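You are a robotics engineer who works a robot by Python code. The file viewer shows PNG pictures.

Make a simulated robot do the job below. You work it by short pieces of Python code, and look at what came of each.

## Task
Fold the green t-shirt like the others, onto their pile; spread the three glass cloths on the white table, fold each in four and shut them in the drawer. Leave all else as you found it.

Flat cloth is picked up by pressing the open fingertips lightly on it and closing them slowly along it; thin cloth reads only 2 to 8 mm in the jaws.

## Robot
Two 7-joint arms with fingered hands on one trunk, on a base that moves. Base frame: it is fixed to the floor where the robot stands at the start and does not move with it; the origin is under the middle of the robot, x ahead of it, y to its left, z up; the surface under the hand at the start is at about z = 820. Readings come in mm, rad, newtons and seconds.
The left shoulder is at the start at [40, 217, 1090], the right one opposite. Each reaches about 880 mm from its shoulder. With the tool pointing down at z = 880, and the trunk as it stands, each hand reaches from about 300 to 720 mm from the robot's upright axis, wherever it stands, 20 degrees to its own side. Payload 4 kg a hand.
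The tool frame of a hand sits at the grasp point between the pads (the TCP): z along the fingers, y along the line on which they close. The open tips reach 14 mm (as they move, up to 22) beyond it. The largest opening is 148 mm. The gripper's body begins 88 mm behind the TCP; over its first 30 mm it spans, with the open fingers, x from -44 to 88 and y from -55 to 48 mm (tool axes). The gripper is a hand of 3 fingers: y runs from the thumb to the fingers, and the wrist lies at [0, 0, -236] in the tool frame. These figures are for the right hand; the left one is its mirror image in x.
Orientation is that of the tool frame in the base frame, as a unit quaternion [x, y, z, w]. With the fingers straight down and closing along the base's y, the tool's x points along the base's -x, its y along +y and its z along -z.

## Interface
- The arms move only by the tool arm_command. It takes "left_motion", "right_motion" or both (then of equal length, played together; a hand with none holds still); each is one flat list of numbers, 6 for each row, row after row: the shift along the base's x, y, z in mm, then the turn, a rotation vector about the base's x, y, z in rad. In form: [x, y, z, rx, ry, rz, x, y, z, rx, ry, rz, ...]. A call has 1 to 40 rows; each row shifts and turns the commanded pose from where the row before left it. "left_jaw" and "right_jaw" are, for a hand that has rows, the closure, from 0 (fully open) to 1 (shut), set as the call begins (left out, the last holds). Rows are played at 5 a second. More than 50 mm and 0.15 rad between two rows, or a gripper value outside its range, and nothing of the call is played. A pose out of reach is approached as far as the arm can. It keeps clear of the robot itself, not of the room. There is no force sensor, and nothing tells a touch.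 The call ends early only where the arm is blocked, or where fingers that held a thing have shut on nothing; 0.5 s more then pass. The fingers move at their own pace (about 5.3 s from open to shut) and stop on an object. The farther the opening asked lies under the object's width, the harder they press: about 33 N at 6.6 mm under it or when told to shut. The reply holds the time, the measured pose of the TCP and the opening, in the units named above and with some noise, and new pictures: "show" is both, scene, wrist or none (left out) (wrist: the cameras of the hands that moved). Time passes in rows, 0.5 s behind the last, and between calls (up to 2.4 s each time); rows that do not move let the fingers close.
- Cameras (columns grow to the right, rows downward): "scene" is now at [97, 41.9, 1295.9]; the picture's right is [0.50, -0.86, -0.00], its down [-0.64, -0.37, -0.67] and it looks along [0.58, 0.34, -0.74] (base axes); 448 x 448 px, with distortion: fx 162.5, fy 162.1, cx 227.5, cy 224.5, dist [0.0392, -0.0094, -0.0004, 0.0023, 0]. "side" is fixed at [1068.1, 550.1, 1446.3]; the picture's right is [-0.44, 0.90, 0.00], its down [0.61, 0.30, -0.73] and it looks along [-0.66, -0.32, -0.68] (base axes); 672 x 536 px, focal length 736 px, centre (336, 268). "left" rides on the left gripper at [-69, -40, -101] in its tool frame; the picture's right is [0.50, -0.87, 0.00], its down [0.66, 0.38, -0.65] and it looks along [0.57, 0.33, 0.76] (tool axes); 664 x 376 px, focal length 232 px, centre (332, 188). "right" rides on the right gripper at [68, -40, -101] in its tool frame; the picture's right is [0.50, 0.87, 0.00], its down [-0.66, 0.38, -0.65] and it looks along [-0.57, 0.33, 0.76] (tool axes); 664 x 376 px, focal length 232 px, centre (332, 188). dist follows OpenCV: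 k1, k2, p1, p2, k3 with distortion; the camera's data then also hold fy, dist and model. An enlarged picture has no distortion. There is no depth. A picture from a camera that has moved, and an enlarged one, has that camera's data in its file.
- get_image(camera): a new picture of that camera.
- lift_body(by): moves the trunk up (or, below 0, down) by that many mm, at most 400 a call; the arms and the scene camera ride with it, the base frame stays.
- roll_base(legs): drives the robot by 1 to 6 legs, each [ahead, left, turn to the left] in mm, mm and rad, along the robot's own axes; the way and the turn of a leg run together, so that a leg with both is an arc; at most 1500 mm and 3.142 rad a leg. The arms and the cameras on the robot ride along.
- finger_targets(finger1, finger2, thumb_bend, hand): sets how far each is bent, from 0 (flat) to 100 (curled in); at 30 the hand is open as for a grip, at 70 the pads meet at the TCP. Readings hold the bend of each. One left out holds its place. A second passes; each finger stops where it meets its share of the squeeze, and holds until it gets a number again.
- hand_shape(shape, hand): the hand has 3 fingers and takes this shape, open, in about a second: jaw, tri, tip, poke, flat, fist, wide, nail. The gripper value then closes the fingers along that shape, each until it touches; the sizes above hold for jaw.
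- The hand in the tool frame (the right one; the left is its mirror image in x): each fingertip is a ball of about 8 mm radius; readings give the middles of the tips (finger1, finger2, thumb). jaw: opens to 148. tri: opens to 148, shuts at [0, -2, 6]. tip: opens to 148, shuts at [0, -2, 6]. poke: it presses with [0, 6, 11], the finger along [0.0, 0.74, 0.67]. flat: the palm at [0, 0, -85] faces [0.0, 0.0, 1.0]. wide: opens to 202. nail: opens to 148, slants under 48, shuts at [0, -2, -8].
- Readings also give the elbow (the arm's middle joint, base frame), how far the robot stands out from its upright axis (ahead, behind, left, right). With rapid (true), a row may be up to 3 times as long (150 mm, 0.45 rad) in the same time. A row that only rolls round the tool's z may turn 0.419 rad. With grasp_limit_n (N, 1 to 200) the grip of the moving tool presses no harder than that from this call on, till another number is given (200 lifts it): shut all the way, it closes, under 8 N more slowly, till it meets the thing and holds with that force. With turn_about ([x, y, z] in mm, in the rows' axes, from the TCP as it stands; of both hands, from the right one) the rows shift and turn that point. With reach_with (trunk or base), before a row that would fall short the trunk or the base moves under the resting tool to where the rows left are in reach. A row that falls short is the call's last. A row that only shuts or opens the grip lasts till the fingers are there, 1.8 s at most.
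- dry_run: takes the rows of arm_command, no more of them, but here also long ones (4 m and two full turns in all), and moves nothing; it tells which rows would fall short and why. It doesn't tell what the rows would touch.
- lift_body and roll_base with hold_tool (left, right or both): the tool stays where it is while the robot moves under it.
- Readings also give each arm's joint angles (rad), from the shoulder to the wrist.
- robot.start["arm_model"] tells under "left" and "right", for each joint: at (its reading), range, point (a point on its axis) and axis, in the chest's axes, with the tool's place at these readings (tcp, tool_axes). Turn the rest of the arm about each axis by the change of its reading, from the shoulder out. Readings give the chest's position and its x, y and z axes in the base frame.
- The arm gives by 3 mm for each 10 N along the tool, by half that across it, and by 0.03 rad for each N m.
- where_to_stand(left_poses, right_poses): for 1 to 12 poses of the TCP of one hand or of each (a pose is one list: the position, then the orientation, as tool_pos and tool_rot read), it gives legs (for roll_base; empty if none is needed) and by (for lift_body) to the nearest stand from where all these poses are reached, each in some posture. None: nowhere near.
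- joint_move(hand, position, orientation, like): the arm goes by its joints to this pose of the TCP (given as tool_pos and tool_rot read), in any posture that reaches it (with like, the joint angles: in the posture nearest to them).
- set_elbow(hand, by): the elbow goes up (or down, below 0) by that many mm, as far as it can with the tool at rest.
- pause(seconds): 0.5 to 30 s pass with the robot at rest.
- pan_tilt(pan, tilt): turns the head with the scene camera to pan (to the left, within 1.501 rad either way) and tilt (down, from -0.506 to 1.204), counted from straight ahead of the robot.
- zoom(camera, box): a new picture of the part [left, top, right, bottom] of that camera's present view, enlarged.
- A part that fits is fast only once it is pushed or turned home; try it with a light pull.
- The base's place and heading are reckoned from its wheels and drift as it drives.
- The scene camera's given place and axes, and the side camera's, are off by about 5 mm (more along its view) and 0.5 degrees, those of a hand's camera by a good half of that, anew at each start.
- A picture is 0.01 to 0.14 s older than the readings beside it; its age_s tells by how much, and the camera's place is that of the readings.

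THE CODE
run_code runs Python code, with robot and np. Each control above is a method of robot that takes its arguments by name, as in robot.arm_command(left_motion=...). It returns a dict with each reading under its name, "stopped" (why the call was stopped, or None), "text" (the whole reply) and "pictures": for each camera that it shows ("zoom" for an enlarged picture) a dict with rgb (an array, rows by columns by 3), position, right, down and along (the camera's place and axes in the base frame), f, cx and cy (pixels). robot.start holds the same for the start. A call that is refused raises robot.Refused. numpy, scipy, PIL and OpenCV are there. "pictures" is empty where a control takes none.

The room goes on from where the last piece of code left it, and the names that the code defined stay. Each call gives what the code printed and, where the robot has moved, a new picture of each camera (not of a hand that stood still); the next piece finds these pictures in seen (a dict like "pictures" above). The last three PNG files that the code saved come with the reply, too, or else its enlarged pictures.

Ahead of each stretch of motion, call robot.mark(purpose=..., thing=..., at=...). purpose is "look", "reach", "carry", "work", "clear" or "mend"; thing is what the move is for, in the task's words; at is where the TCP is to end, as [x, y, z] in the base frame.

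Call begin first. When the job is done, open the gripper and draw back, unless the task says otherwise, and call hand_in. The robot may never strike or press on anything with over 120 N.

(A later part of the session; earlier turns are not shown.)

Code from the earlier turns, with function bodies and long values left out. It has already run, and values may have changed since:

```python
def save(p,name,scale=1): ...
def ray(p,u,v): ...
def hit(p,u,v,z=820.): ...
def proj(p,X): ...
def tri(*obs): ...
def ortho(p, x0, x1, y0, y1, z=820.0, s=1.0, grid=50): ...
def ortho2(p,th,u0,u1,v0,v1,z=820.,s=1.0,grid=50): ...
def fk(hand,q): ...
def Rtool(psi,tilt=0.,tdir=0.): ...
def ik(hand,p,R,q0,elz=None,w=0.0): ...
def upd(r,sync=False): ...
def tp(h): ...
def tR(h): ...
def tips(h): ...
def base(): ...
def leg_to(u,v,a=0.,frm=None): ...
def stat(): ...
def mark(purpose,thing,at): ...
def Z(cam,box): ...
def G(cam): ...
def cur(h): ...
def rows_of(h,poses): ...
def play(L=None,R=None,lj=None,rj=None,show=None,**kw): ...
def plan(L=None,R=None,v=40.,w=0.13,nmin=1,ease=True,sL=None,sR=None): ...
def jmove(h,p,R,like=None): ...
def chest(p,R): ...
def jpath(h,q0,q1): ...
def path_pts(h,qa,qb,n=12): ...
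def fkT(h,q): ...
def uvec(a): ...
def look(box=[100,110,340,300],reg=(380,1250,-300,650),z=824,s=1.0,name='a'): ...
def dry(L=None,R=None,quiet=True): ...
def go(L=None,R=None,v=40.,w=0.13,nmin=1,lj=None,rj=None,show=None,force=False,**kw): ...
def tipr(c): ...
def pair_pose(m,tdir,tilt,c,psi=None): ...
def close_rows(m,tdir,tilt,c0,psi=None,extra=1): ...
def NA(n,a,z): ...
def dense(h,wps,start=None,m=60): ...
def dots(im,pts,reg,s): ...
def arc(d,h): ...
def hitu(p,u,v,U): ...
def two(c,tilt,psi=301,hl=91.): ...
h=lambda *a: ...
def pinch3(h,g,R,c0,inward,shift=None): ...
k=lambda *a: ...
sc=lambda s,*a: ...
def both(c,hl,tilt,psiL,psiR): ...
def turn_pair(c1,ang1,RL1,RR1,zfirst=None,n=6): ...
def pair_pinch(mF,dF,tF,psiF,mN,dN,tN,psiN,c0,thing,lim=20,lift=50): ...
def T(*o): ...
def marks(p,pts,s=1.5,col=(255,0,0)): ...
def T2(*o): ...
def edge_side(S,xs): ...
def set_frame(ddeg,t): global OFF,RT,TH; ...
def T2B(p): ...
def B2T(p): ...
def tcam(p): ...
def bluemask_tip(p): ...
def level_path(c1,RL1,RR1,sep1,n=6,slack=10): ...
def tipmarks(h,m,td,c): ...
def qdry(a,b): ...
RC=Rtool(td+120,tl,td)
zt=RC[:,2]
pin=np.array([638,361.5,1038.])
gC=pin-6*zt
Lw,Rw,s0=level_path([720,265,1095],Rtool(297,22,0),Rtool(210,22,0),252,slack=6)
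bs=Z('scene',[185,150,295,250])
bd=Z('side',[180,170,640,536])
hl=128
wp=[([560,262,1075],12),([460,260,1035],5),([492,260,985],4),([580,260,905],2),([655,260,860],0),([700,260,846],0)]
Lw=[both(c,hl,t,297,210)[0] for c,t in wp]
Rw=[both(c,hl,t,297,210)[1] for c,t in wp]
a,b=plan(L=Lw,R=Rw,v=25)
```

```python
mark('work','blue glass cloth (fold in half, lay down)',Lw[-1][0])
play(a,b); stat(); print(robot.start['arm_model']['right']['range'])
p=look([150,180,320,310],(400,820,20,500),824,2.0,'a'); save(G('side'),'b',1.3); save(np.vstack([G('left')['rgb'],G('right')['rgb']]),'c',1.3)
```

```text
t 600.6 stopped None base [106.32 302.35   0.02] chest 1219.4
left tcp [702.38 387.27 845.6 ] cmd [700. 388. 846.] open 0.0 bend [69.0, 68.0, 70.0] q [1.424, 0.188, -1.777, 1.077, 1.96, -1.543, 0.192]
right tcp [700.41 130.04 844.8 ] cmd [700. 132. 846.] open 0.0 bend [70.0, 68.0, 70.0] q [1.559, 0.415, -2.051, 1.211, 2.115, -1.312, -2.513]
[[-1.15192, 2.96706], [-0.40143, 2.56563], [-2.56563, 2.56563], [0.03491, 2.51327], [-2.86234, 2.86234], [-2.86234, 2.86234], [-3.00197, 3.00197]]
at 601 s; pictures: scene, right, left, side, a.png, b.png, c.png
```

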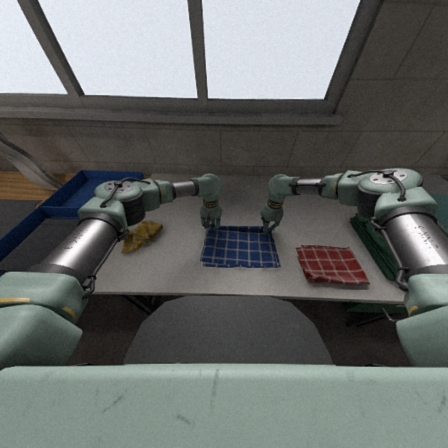

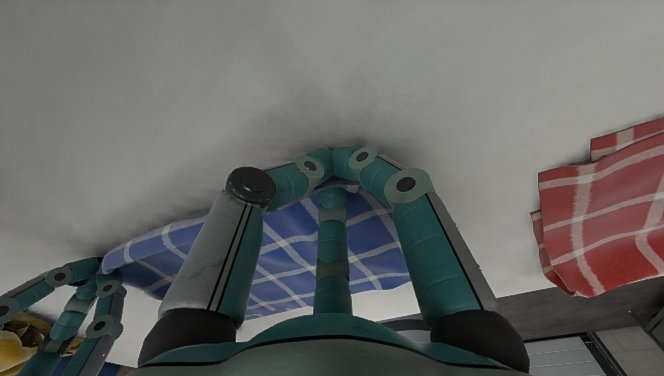

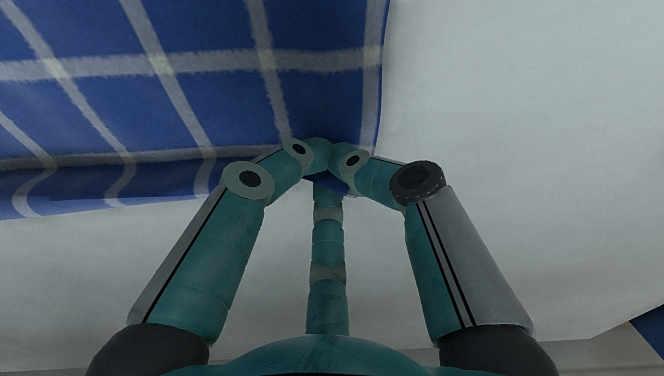

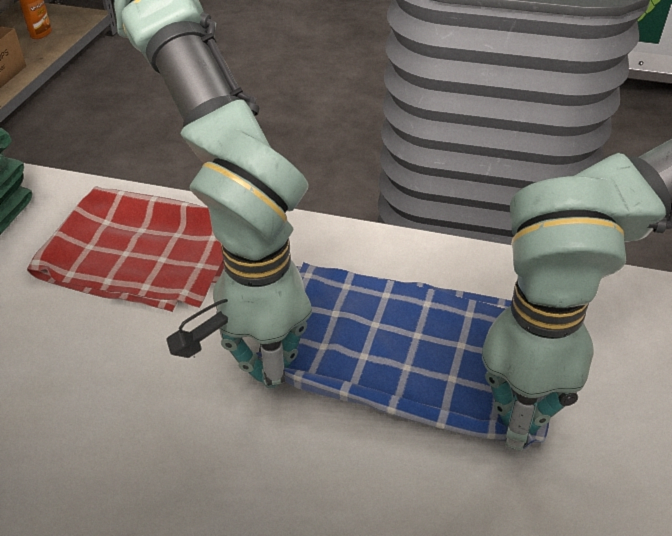

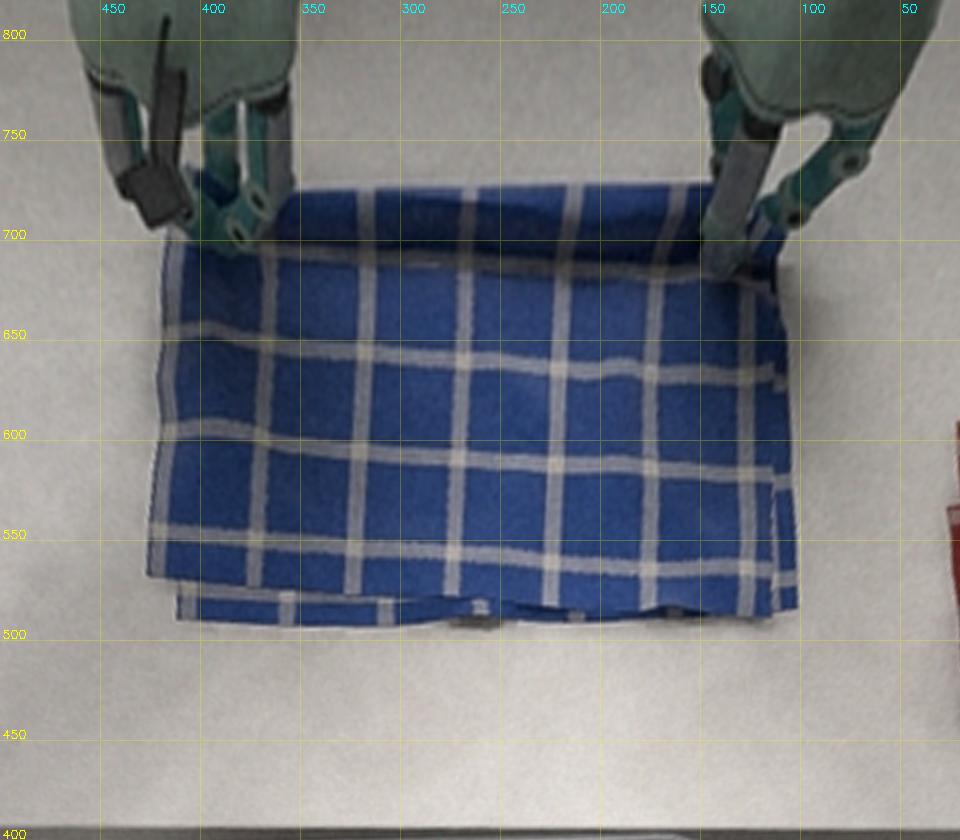

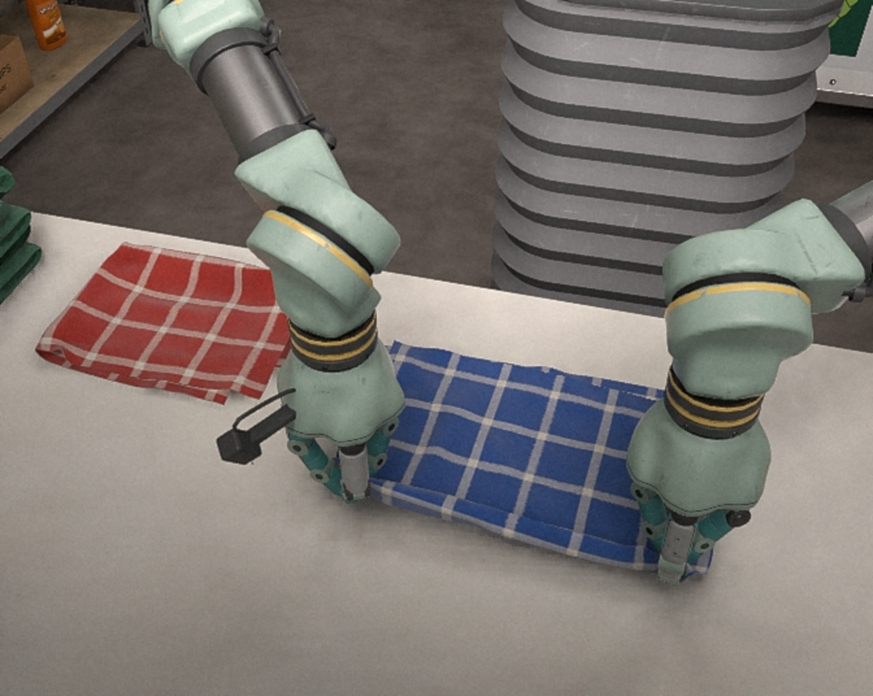

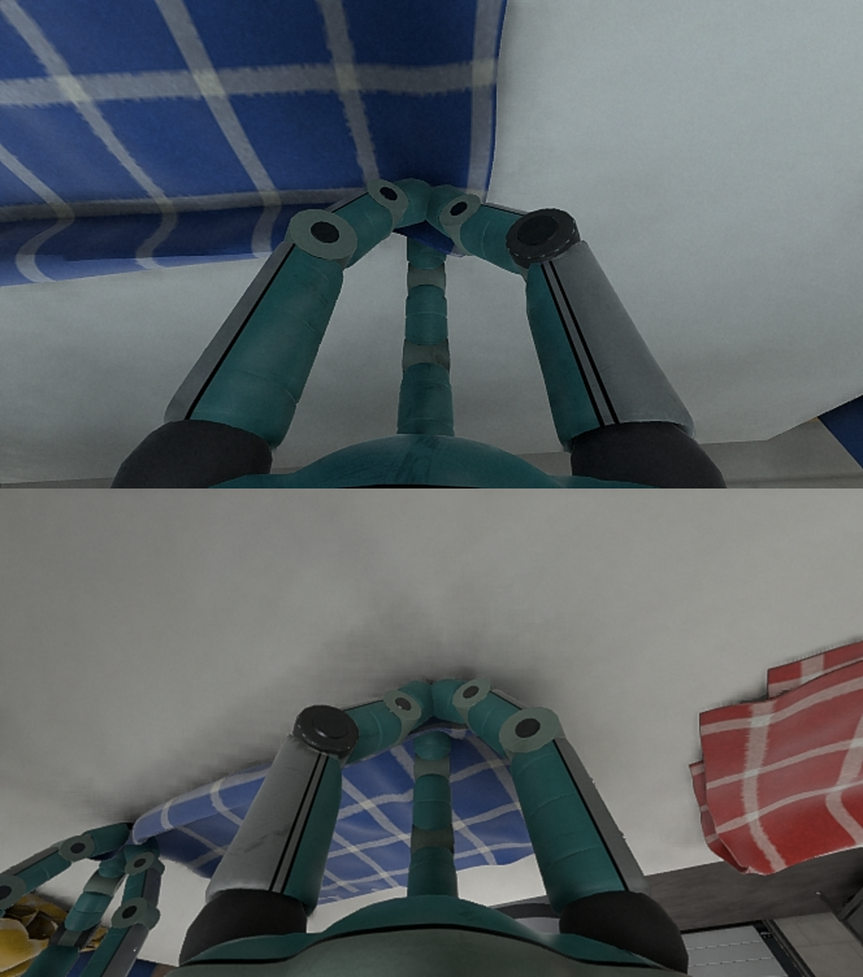

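```python
pL,RL=cur('left'); pR,RR=cur('right')
mark('clear','blue glass cloth',pL+[35,15,55])
Lr=[(pL+[1.5*i,0.3*i,0],RL) for i in range(1,8)]; Rr=[(pR+[1.5*i,-0.3*i,0],RR) for i in range(1,8)]
play(Lr,Rr,lj=0.74,rj=0.74)
go(L=[pL+[32,12,4],(pL+[36,15,55],Rtool(285,5,0))],R=[pR+[32,-10,4],(pR+[30,-10,55],Rtool(200,5,0))],v=20); stat()
p=look([150,180,320,310],(400,820,20,500),824,2.0,'a'); save(np.vstack([G('left')['rgb'],G('right')['rgb']]),'c',1.3); save(Z('side',[220,220,600,500]),'b',1.3)
```

```text
t 604.6 stopped None base [106.32 302.35   0.02] chest 1222.8
left tcp [737.91 401.71 899.9 ] cmd [736. 403. 901.] open 38.8 bend [60.0, 60.0, 60.0] q [1.484, 0.222, -1.709, 1.073, 1.936, -1.576, -0.044]
right tcp [730.25 119.99 899.3 ] cmd [730. 122. 901.] open 37.8 bend [60.0, 60.0, 60.0] q [1.656, 0.438, -2.059, 1.229, 2.112, -1.307, -2.347]
at 605 s; pictures: scene, right, left, side, a.png, c.png, b.png
```

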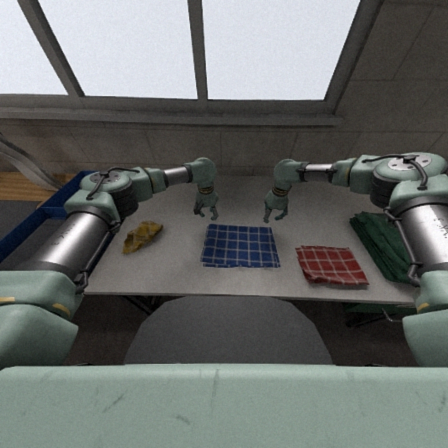

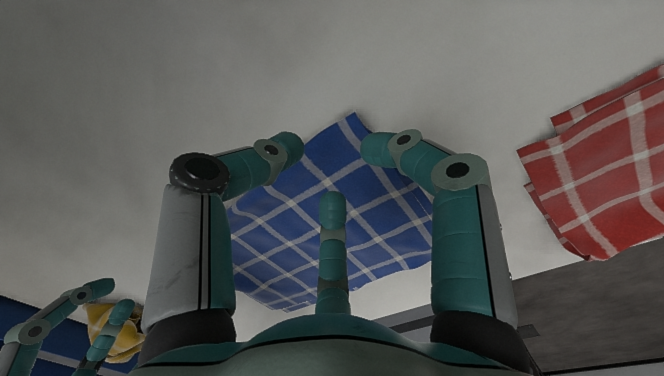

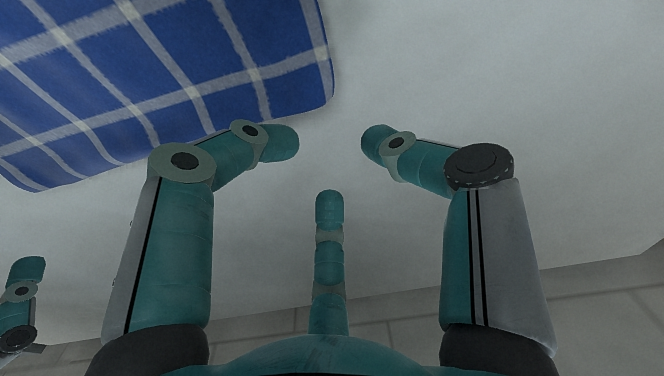

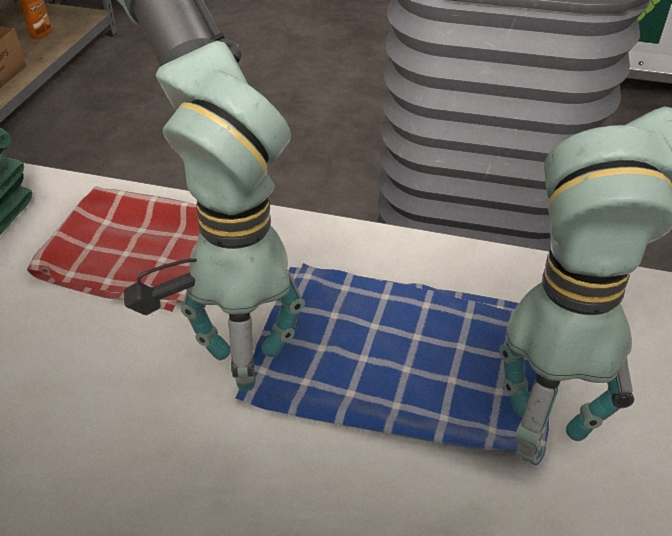

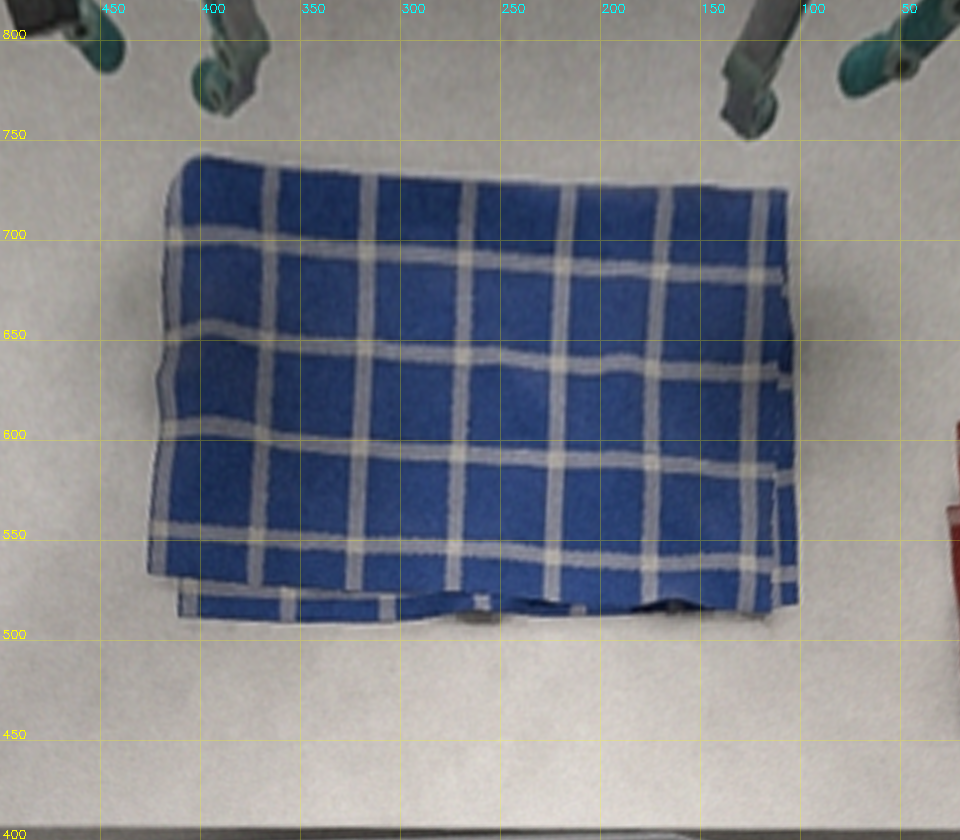

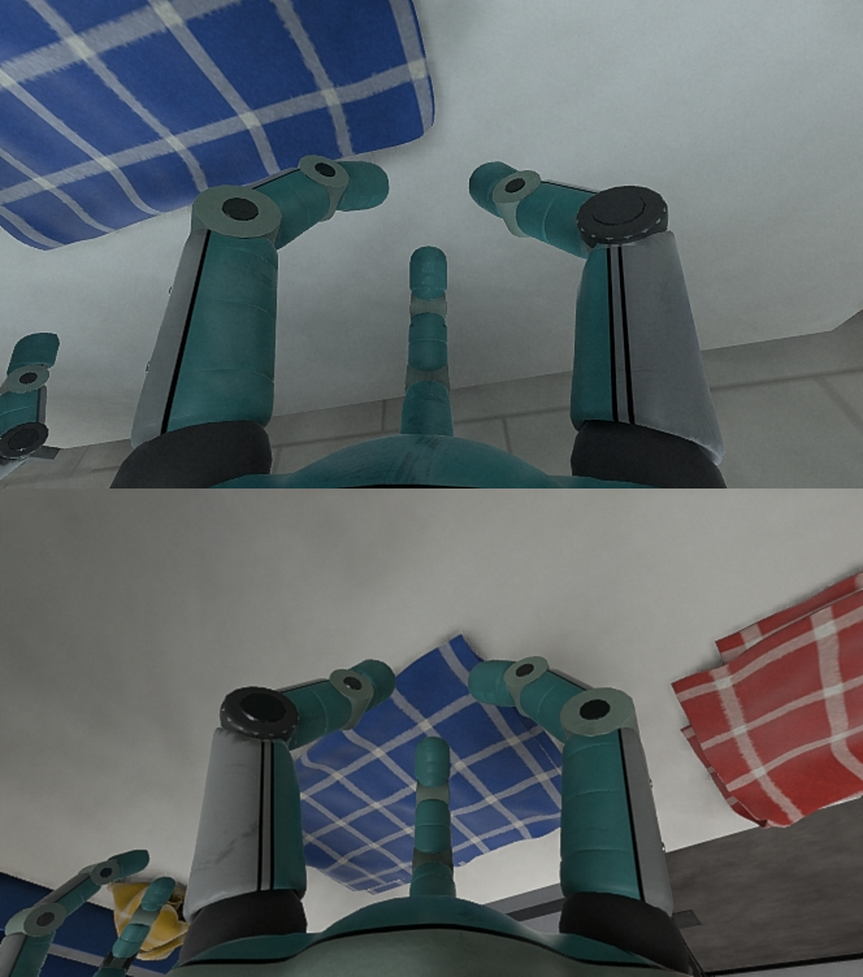

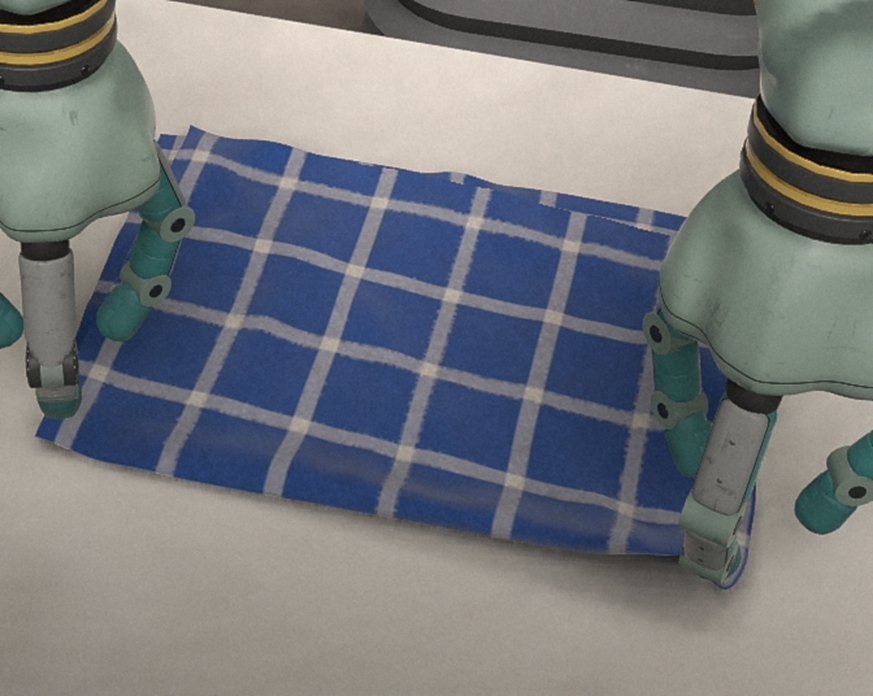

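```python
mF=np.array([699,259,828.6]); mN=np.array([547,262,828.4]); cc=0.675
gF=pair_pose(mF,0,2,cc,179); gN=pair_pose(mN,180,0.5,cc,119)
Lw=[([738,350,905],Rtool(232,4,0)),(gF[0]+[0,0,35],gF[1])]
Rw=[([590,150,905],Rtool(160,3,0)),(gN[0]+[0,0,35],gN[1])]
a,b=plan(L=Lw+[gF,pair_pose(mF,0,2,1,179)],R=Rw+[gN,pair_pose(mN,180,0.5,1,119)],v=36,w=0.145); assert dry(a,b)
mark('reach','blue glass cloth (middle of the folded cloth)',gF[0])
go(L=Lw,R=Rw,v=36,w=0.145,lj=cc,rj=cc); stat()
save(marks(G('left'),tipmarks('left',mF,0,cc)),'a'); save(marks(G('right'),tipmarks('right',mN,180,cc)),'b'); save(G('side'),'c',1.3)
```

```text
t 608.7 stopped None base [106.32 302.35   0.02] chest 1221.4
left tcp [717.41 257.7  870.  ] cmd [714.81 259.   870.16] open 47.7 bend [57.0, 57.0, 57.0] q [1.34, -0.155, -1.473, 0.661, 1.836, -1.696, -1.904]
right tcp [530.57 260.75 868.2 ] cmd [531.03 262.   869.54] open 47.7 bend [57.0, 57.0, 57.0] q [1.763, 0.23, -2.231, 1.89, 1.866, -1.082, -0.168]
at 609 s; pictures: scene, right, left, side, a.png, b.png, c.png
```

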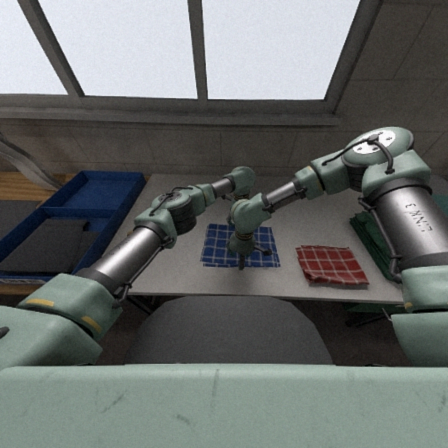

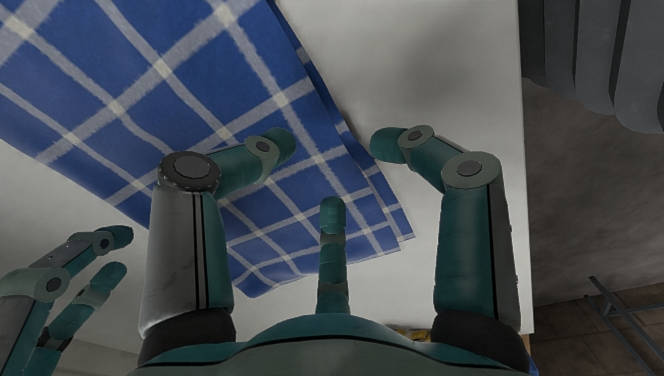

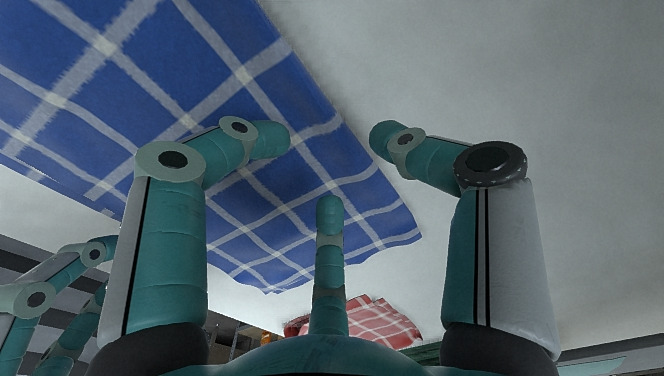

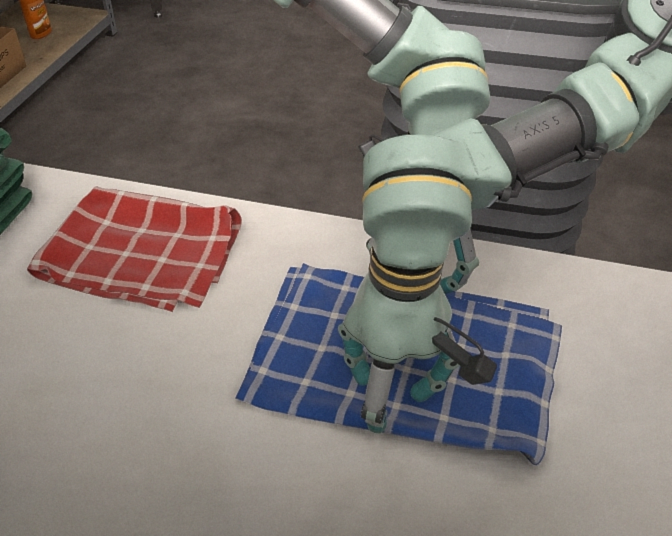

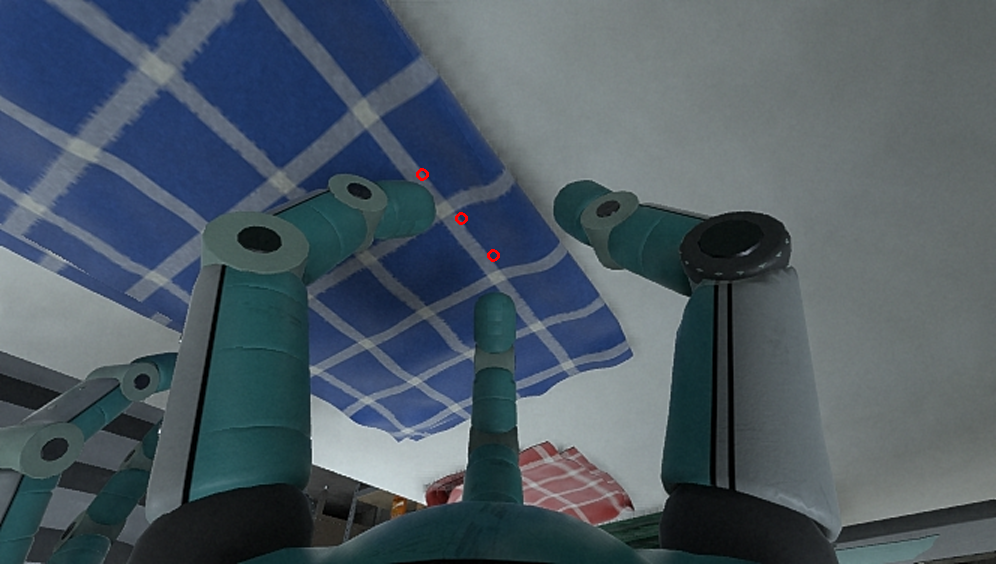

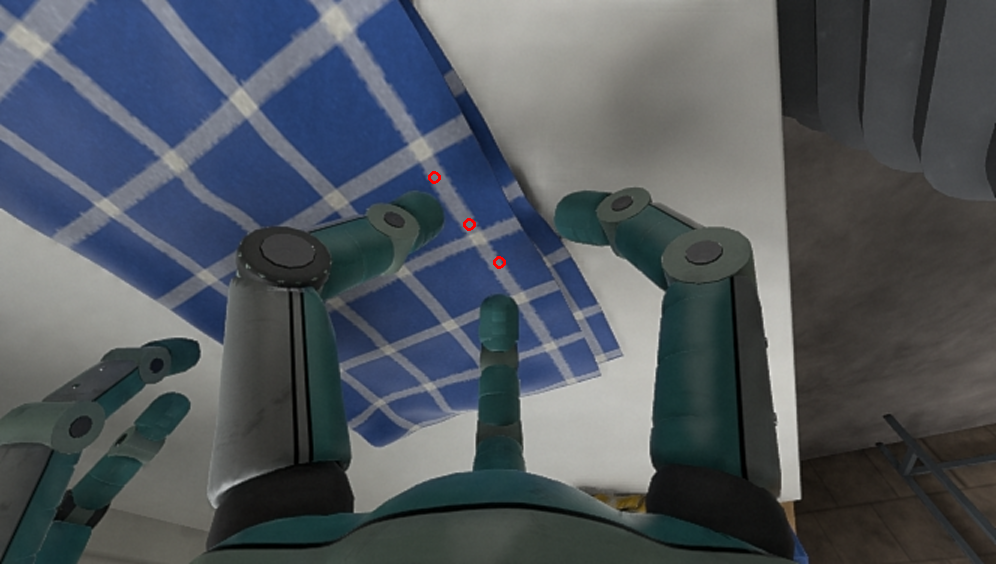

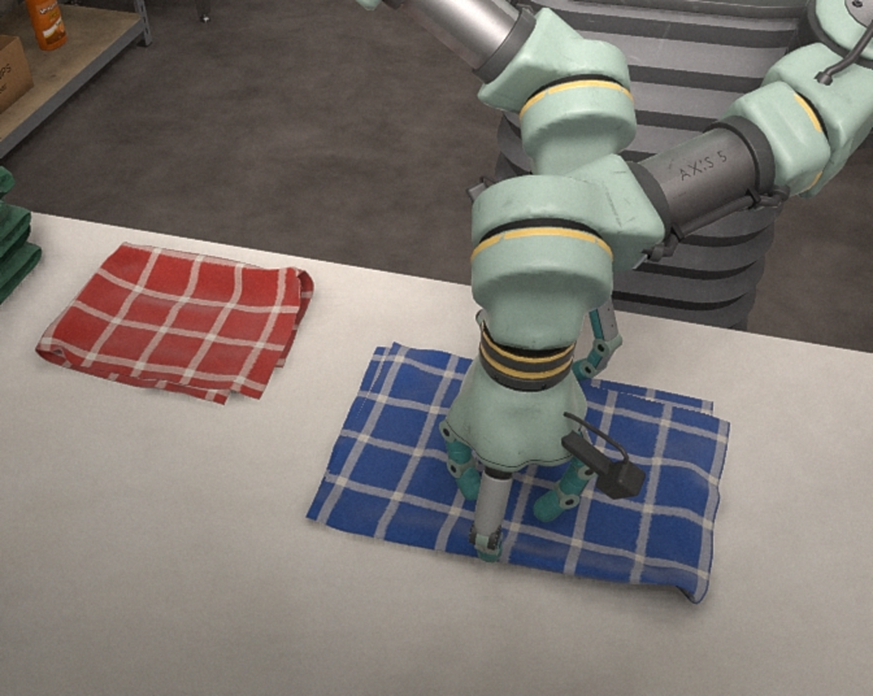

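```python
pair_pinch(mF+[1,1.5,0],0,2,179,mN+[3,1,-0.3],180,0.5,119,cc,'blue glass cloth',lim=22,lift=60)
save(Z('scene',[205,235,280,285]),'a',1.8); save(G('right'),'b',1.5); save(G('side'),'c',1.3)
```

```text
[[703.35 287.93 830.83]
 [699.02 231.96 830.53]
 [750.61 256.92 832.63]] [[501.65 262.61 830.9 ]
 [550.75 288.92 830.7 ]
 [549.14 234.46 830.6 ]]
t 612.8 stopped None base [106.32 302.35   0.02] chest 1221.9
left tcp [706.34 259.39 837.6 ] cmd [703.79 260.5  834.74] open 0.0 bend [68.0, 69.0, 70.0] q [1.295, -0.138, -1.531, 0.698, 1.808, -1.618, -1.906]
right tcp [545.78 261.3  836.4 ] cmd [546.05 263.   834.13] open 7.7 bend [71.0, 68.0, 67.0] q [1.655, 0.237, -2.197, 1.787, 1.826, -1.119, -0.213]
t 615.1 stopped None base [106.32 302.35   0.02] chest 1221.8
left tcp [706.12 259.32 894.9 ] cmd [703.79 260.5  894.74] open 0.0 bend [68.0, 69.0, 70.0] q [1.381, -0.091, -1.496, 0.831, 1.897, -1.751, -1.777]
right tcp [544.99 261.44 893.6 ] cmd [546.05 263.   894.13] open 7.3 bend [71.0, 69.0, 67.0] q [1.777, 0.262, -2.161, 1.861, 1.951, -1.173, -0.213]
at 615 s; pictures: scene, right, left, side, a.png, b.png, c.png
```

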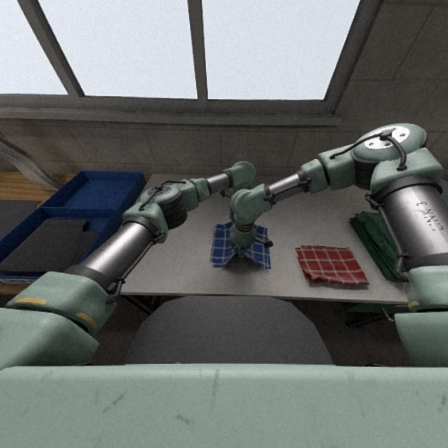

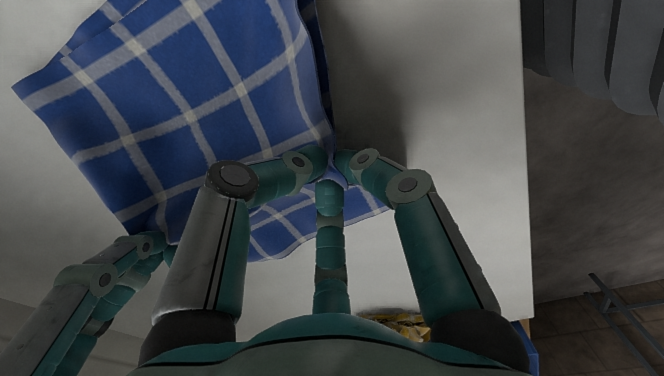

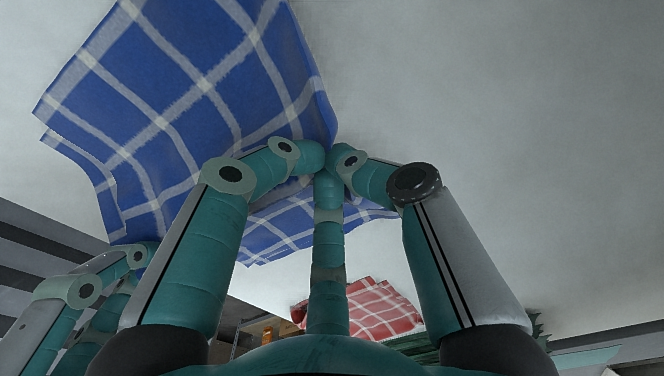

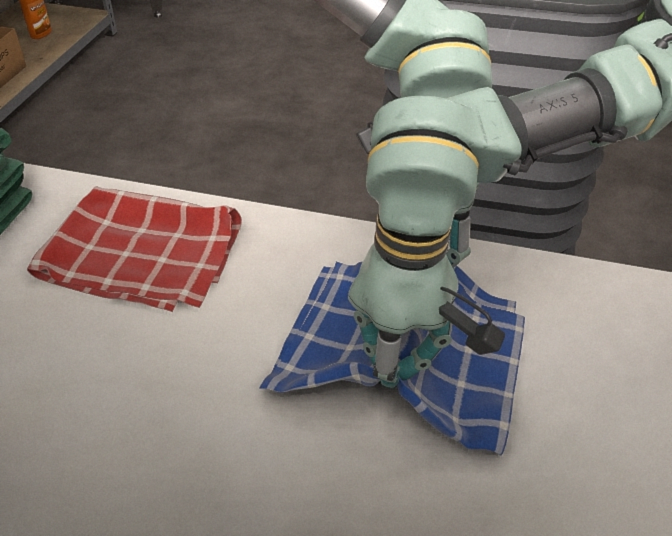

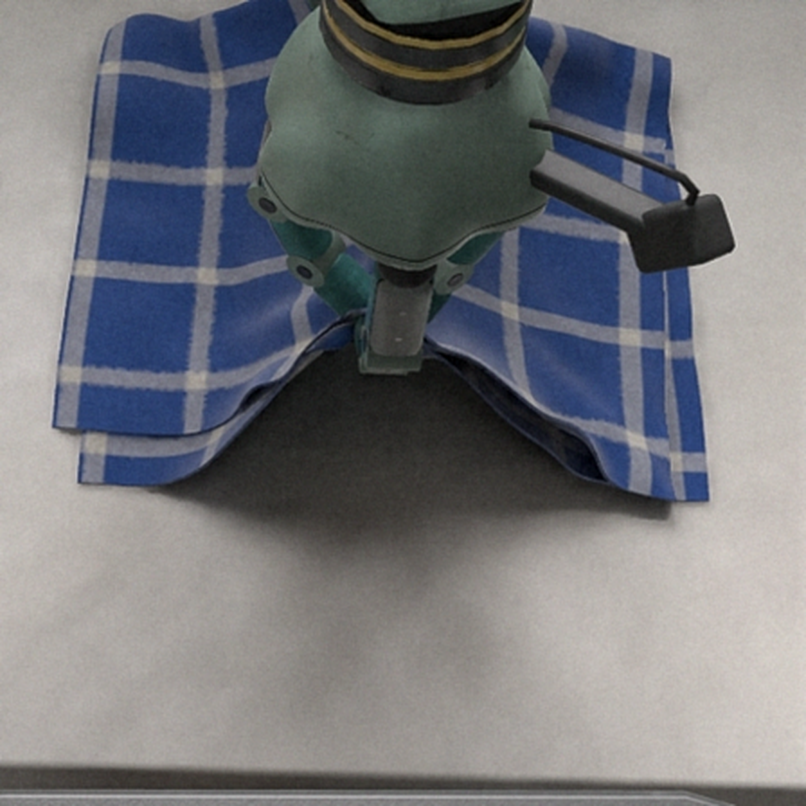

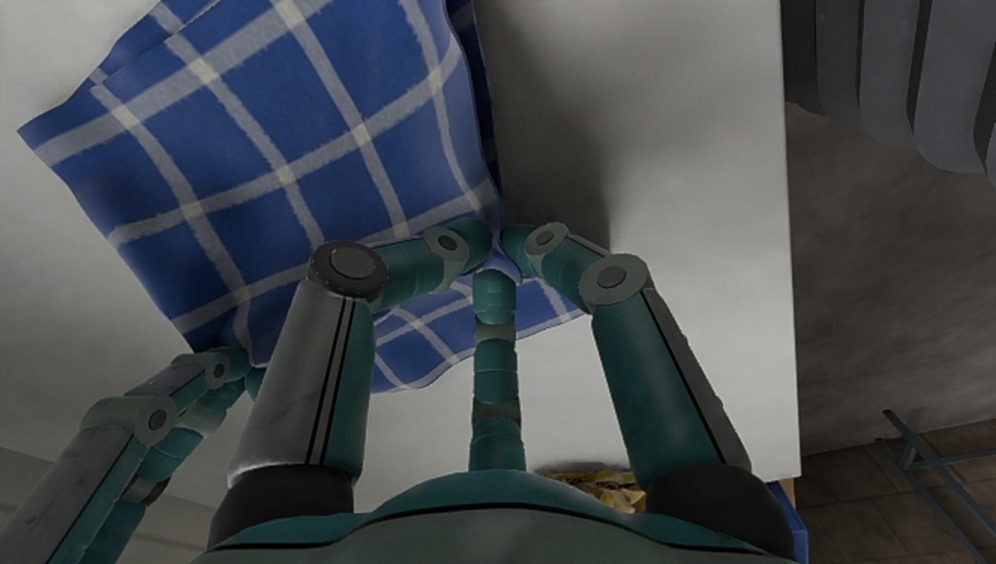

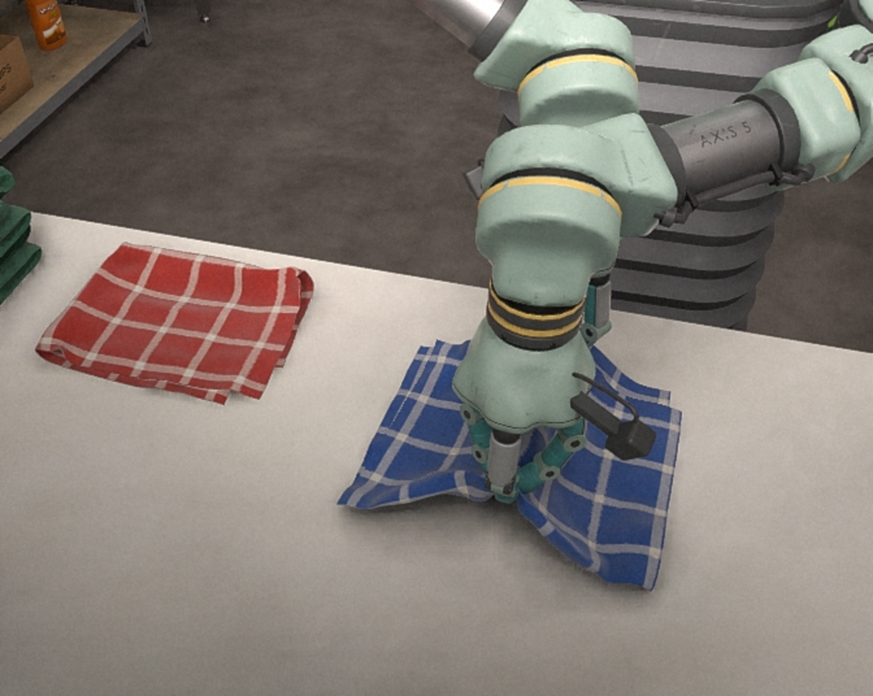

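```python
Lw,Rw,hl=turn_pair([665,170,1020],90,Rtool(269,18,0),Rtool(209,18,0),zfirst=1005)
a,b=plan(L=Lw,R=Rw,v=25,w=0.11); print(len(a),hl); assert dry(a,b)
mark('work','blue glass cloth (fold in four)',Lw[-1][0])
play(a,b); stat()
save(Z('scene',[205,160,315,270]),'a',1.8); save(Z('side',[130,130,470,430]),'c',1.3)
```

```text
20 78.87773259519031
t 619.9 stopped None base [106.32 302.35   0.02] chest 1220.9
left tcp [ 666.97  248.04 1020.2 ] cmd [ 665.    248.88 1020.  ] open 0.0 bend [68.0, 69.0, 70.0] q [1.78, 0.03, -1.796, 1.475, 1.915, -1.585, 0.283]
right tcp [ 664.67   89.37 1018.3 ] cmd [ 665.     91.12 1020.  ] open 7.0 bend [71.0, 70.0, 67.0] q [1.808, 0.771, -1.833, 1.864, 1.866, -1.538, -2.046]
at 620 s; pictures: scene, right, left, side, a.png, c.png
```

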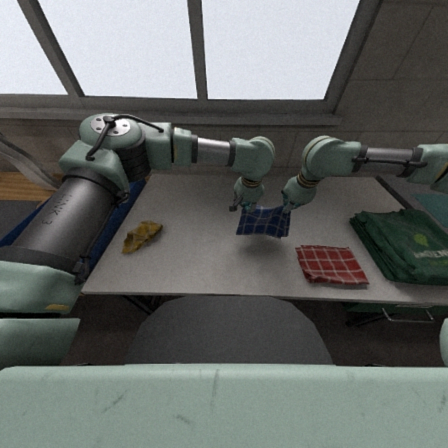

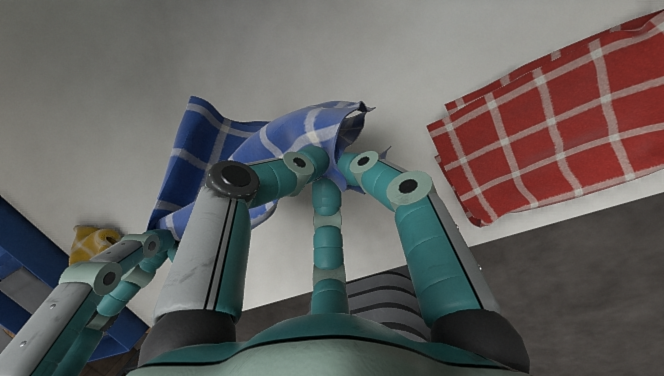

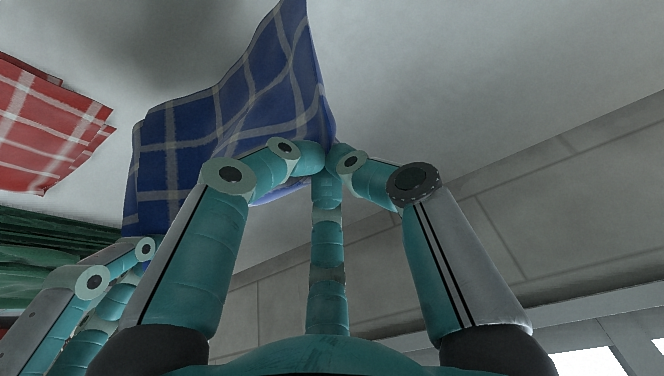

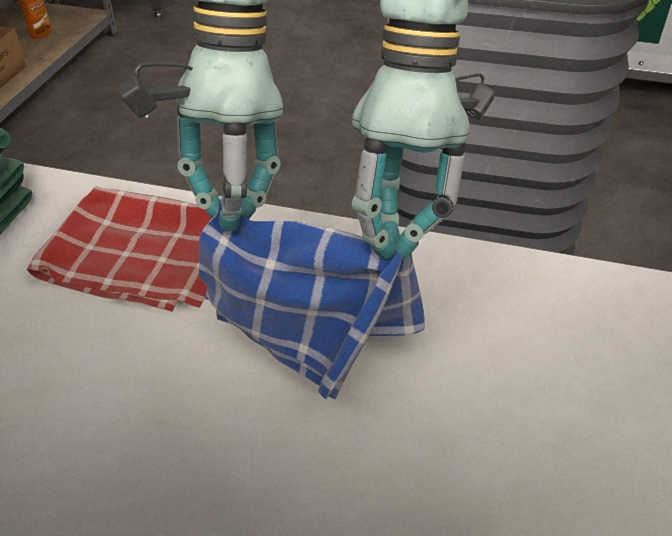

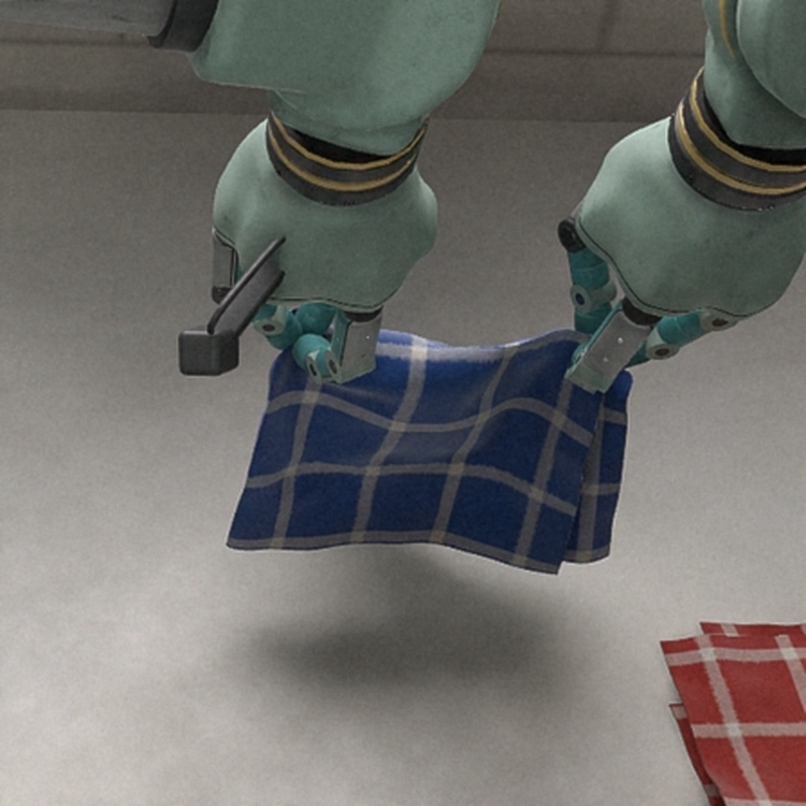

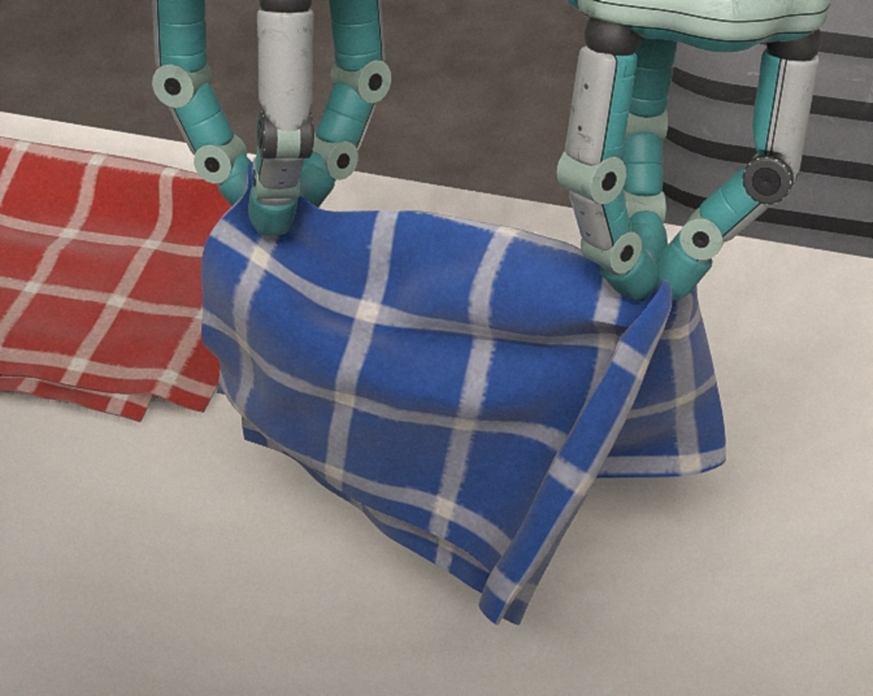

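```python
hl=83
wp=[([675,165,975],18),([630,165,935],18),([562,165,880],18),([515,165,855],18),([475,165,848],18)]
Lw=[both(c,hl,t,269,209)[0] for c,t in wp]; Rw=[both(c,hl,t,269,209)[1] for c,t in wp]
a,b=plan(L=Lw,R=Rw,v=22); assert dry(a,b)
mark('work','blue glass cloth (fold in four, lay down)',Lw[-1][0])
play(a,b); stat()
save(Z('side',[200,140,480,380]),'b',1.3)
pL,RL=cur('left'); pR,RR=cur('right')
mark('clear','blue glass cloth',pL+[-15,30,100])
Lr=[(pL+[-1*i,0.8*i,0],RL) for i in range(1,8)]; Rr=[(pR+[-1*i,-0.3*i,0],RR) for i in range(1,8)]
play(Lr,Rr,lj=0.72,rj=0.72)
go(L=[pL+[-20,20,10],pL+[-12,45,100]],R=[pR+[-22,-8,12],pR+[-15,-15,100]],v=25); stat()
p=look([170,190,350,320],(380,760,-100,350),824,2.0,'a'); save(Z('side',[200,140,480,380]),'c',1.3)
```

```text
t 624.7 stopped None base [106.32 302.35   0.02] chest 1221.0
left tcp [477.1  247.04 848.2 ] cmd [475. 248. 848.] open 0.0 bend [68.0, 69.0, 70.0] q [1.546, -0.087, -2.082, 2.011, 1.485, -1.597, 1.075]
right tcp [474.37  79.92 846.9 ] cmd [475.  82. 848.] open 7.0 bend [71.0, 70.0, 67.0] q [1.367, 0.932, -1.993, 2.442, 1.176, -1.599, -1.45]
dry: right hand would fall short: row 2, 3, 4, 5, 6 (row 2: joint 4 at its end (1 is at the shoulder); short by 9.0 mm and 0.0 rad; the last pose is in reach with the trunk moved by 100.0 mm; with reach_with the robot looks for a place from which the rows are in reach)
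left 
Traceback (most recent call last):
  File "code175", line 12, in <module>
    go(L=[pL+[-20,20,10],pL+[-12,45,100]],R=[pR+[-22,-8,12],pR+[-15,-15,100]],v=25); stat()
    ~~^^^^^^^^^^^^^^^^^^^^^^^^^^^^^^^^^^^^^^^^^^^^^^^^^^^^^^^^^^^^^^^^^^^^^^^^^^^^^
  File "code22", line 17, in go
    if not dry(a,b) and not force: raise RuntimeError('out of reach')
                                   ^^^^^^^^^^^^^^^^^^^^^^^^^^^^^^^^^^
RuntimeError: out of reach
at 627 s; pictures: scene, right, left, side, b.png
```

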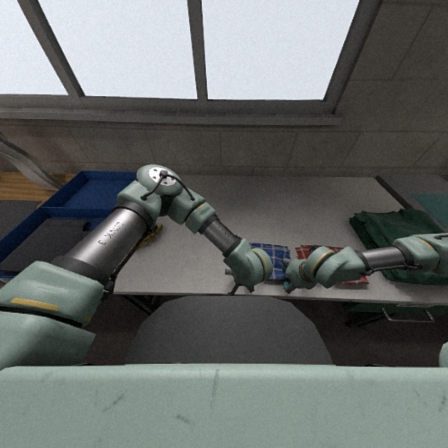

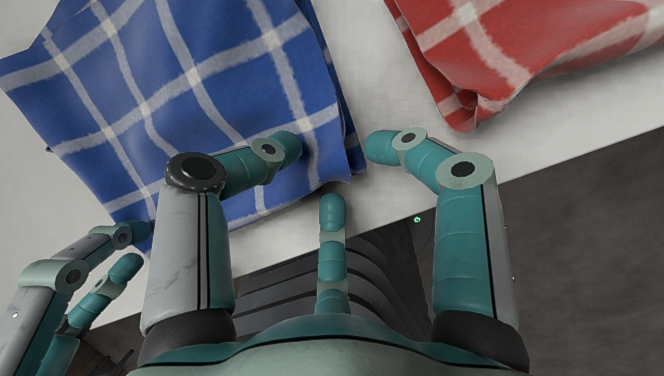

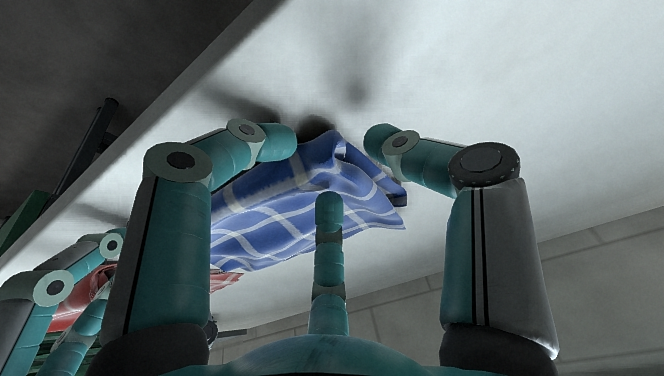

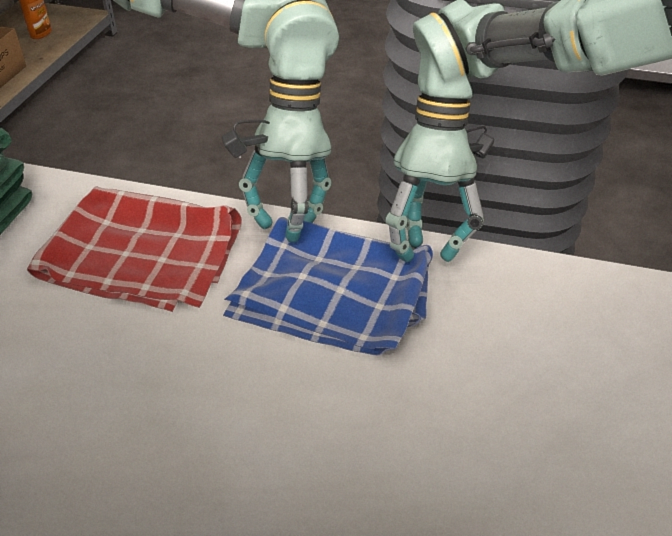

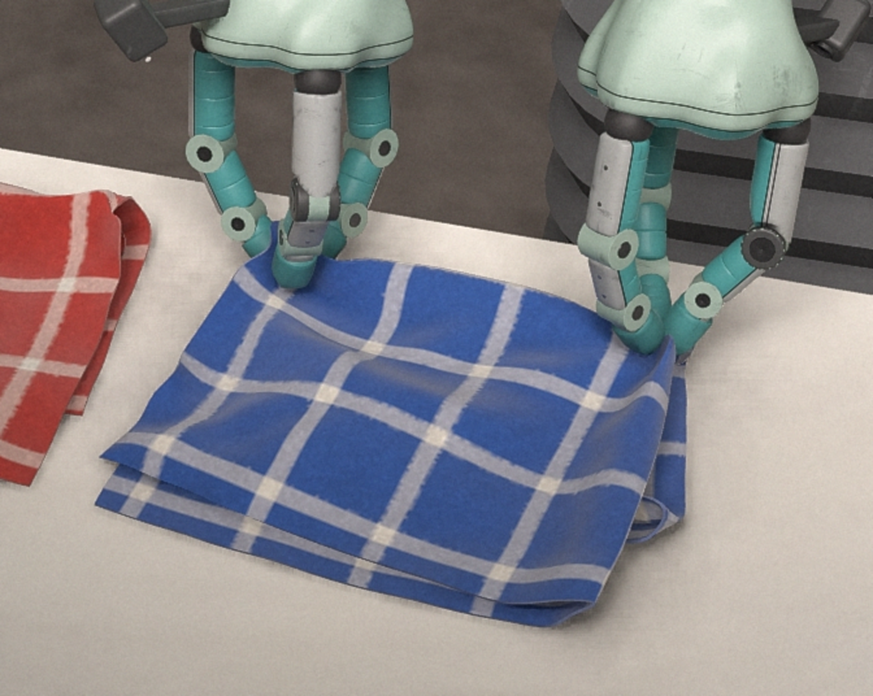

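```python
stat()
```

```text
t 627.1 stopped None base [106.32 302.35   0.02] chest 1220.9
left tcp [470.13 251.98 848.3 ] cmd [468.  253.6 848. ] open 42.8 bend [59.0, 59.0, 58.0] q [1.55, -0.086, -2.091, 2.042, 1.48, -1.606, 1.107]
right tcp [468.12  77.14 846.8 ] cmd [468.   79.9 848. ] open 42.1 bend [59.0, 59.0, 59.0] q [1.361, 0.944, -1.998, 2.459, 1.166, -1.607, -1.442]
at 627 s; pictures: none, as the robot has not moved
```

```python
print(tips('left'),tips('right'))
p=G('side'); save(p,'a',1.5)
p=look([120,100,400,380],(380,900,-300,850),824,1.0,'b')
```

```text
[[448.42 239.54 835.31]
 [495.11 235.15 851.52]
 [473.58 281.59 843.48]] [[469.96  48.72 840.76]
 [446.97  92.98 834.17]
 [493.89  90.42 848.33]]
at 627 s; pictures: a.png, b.png
```

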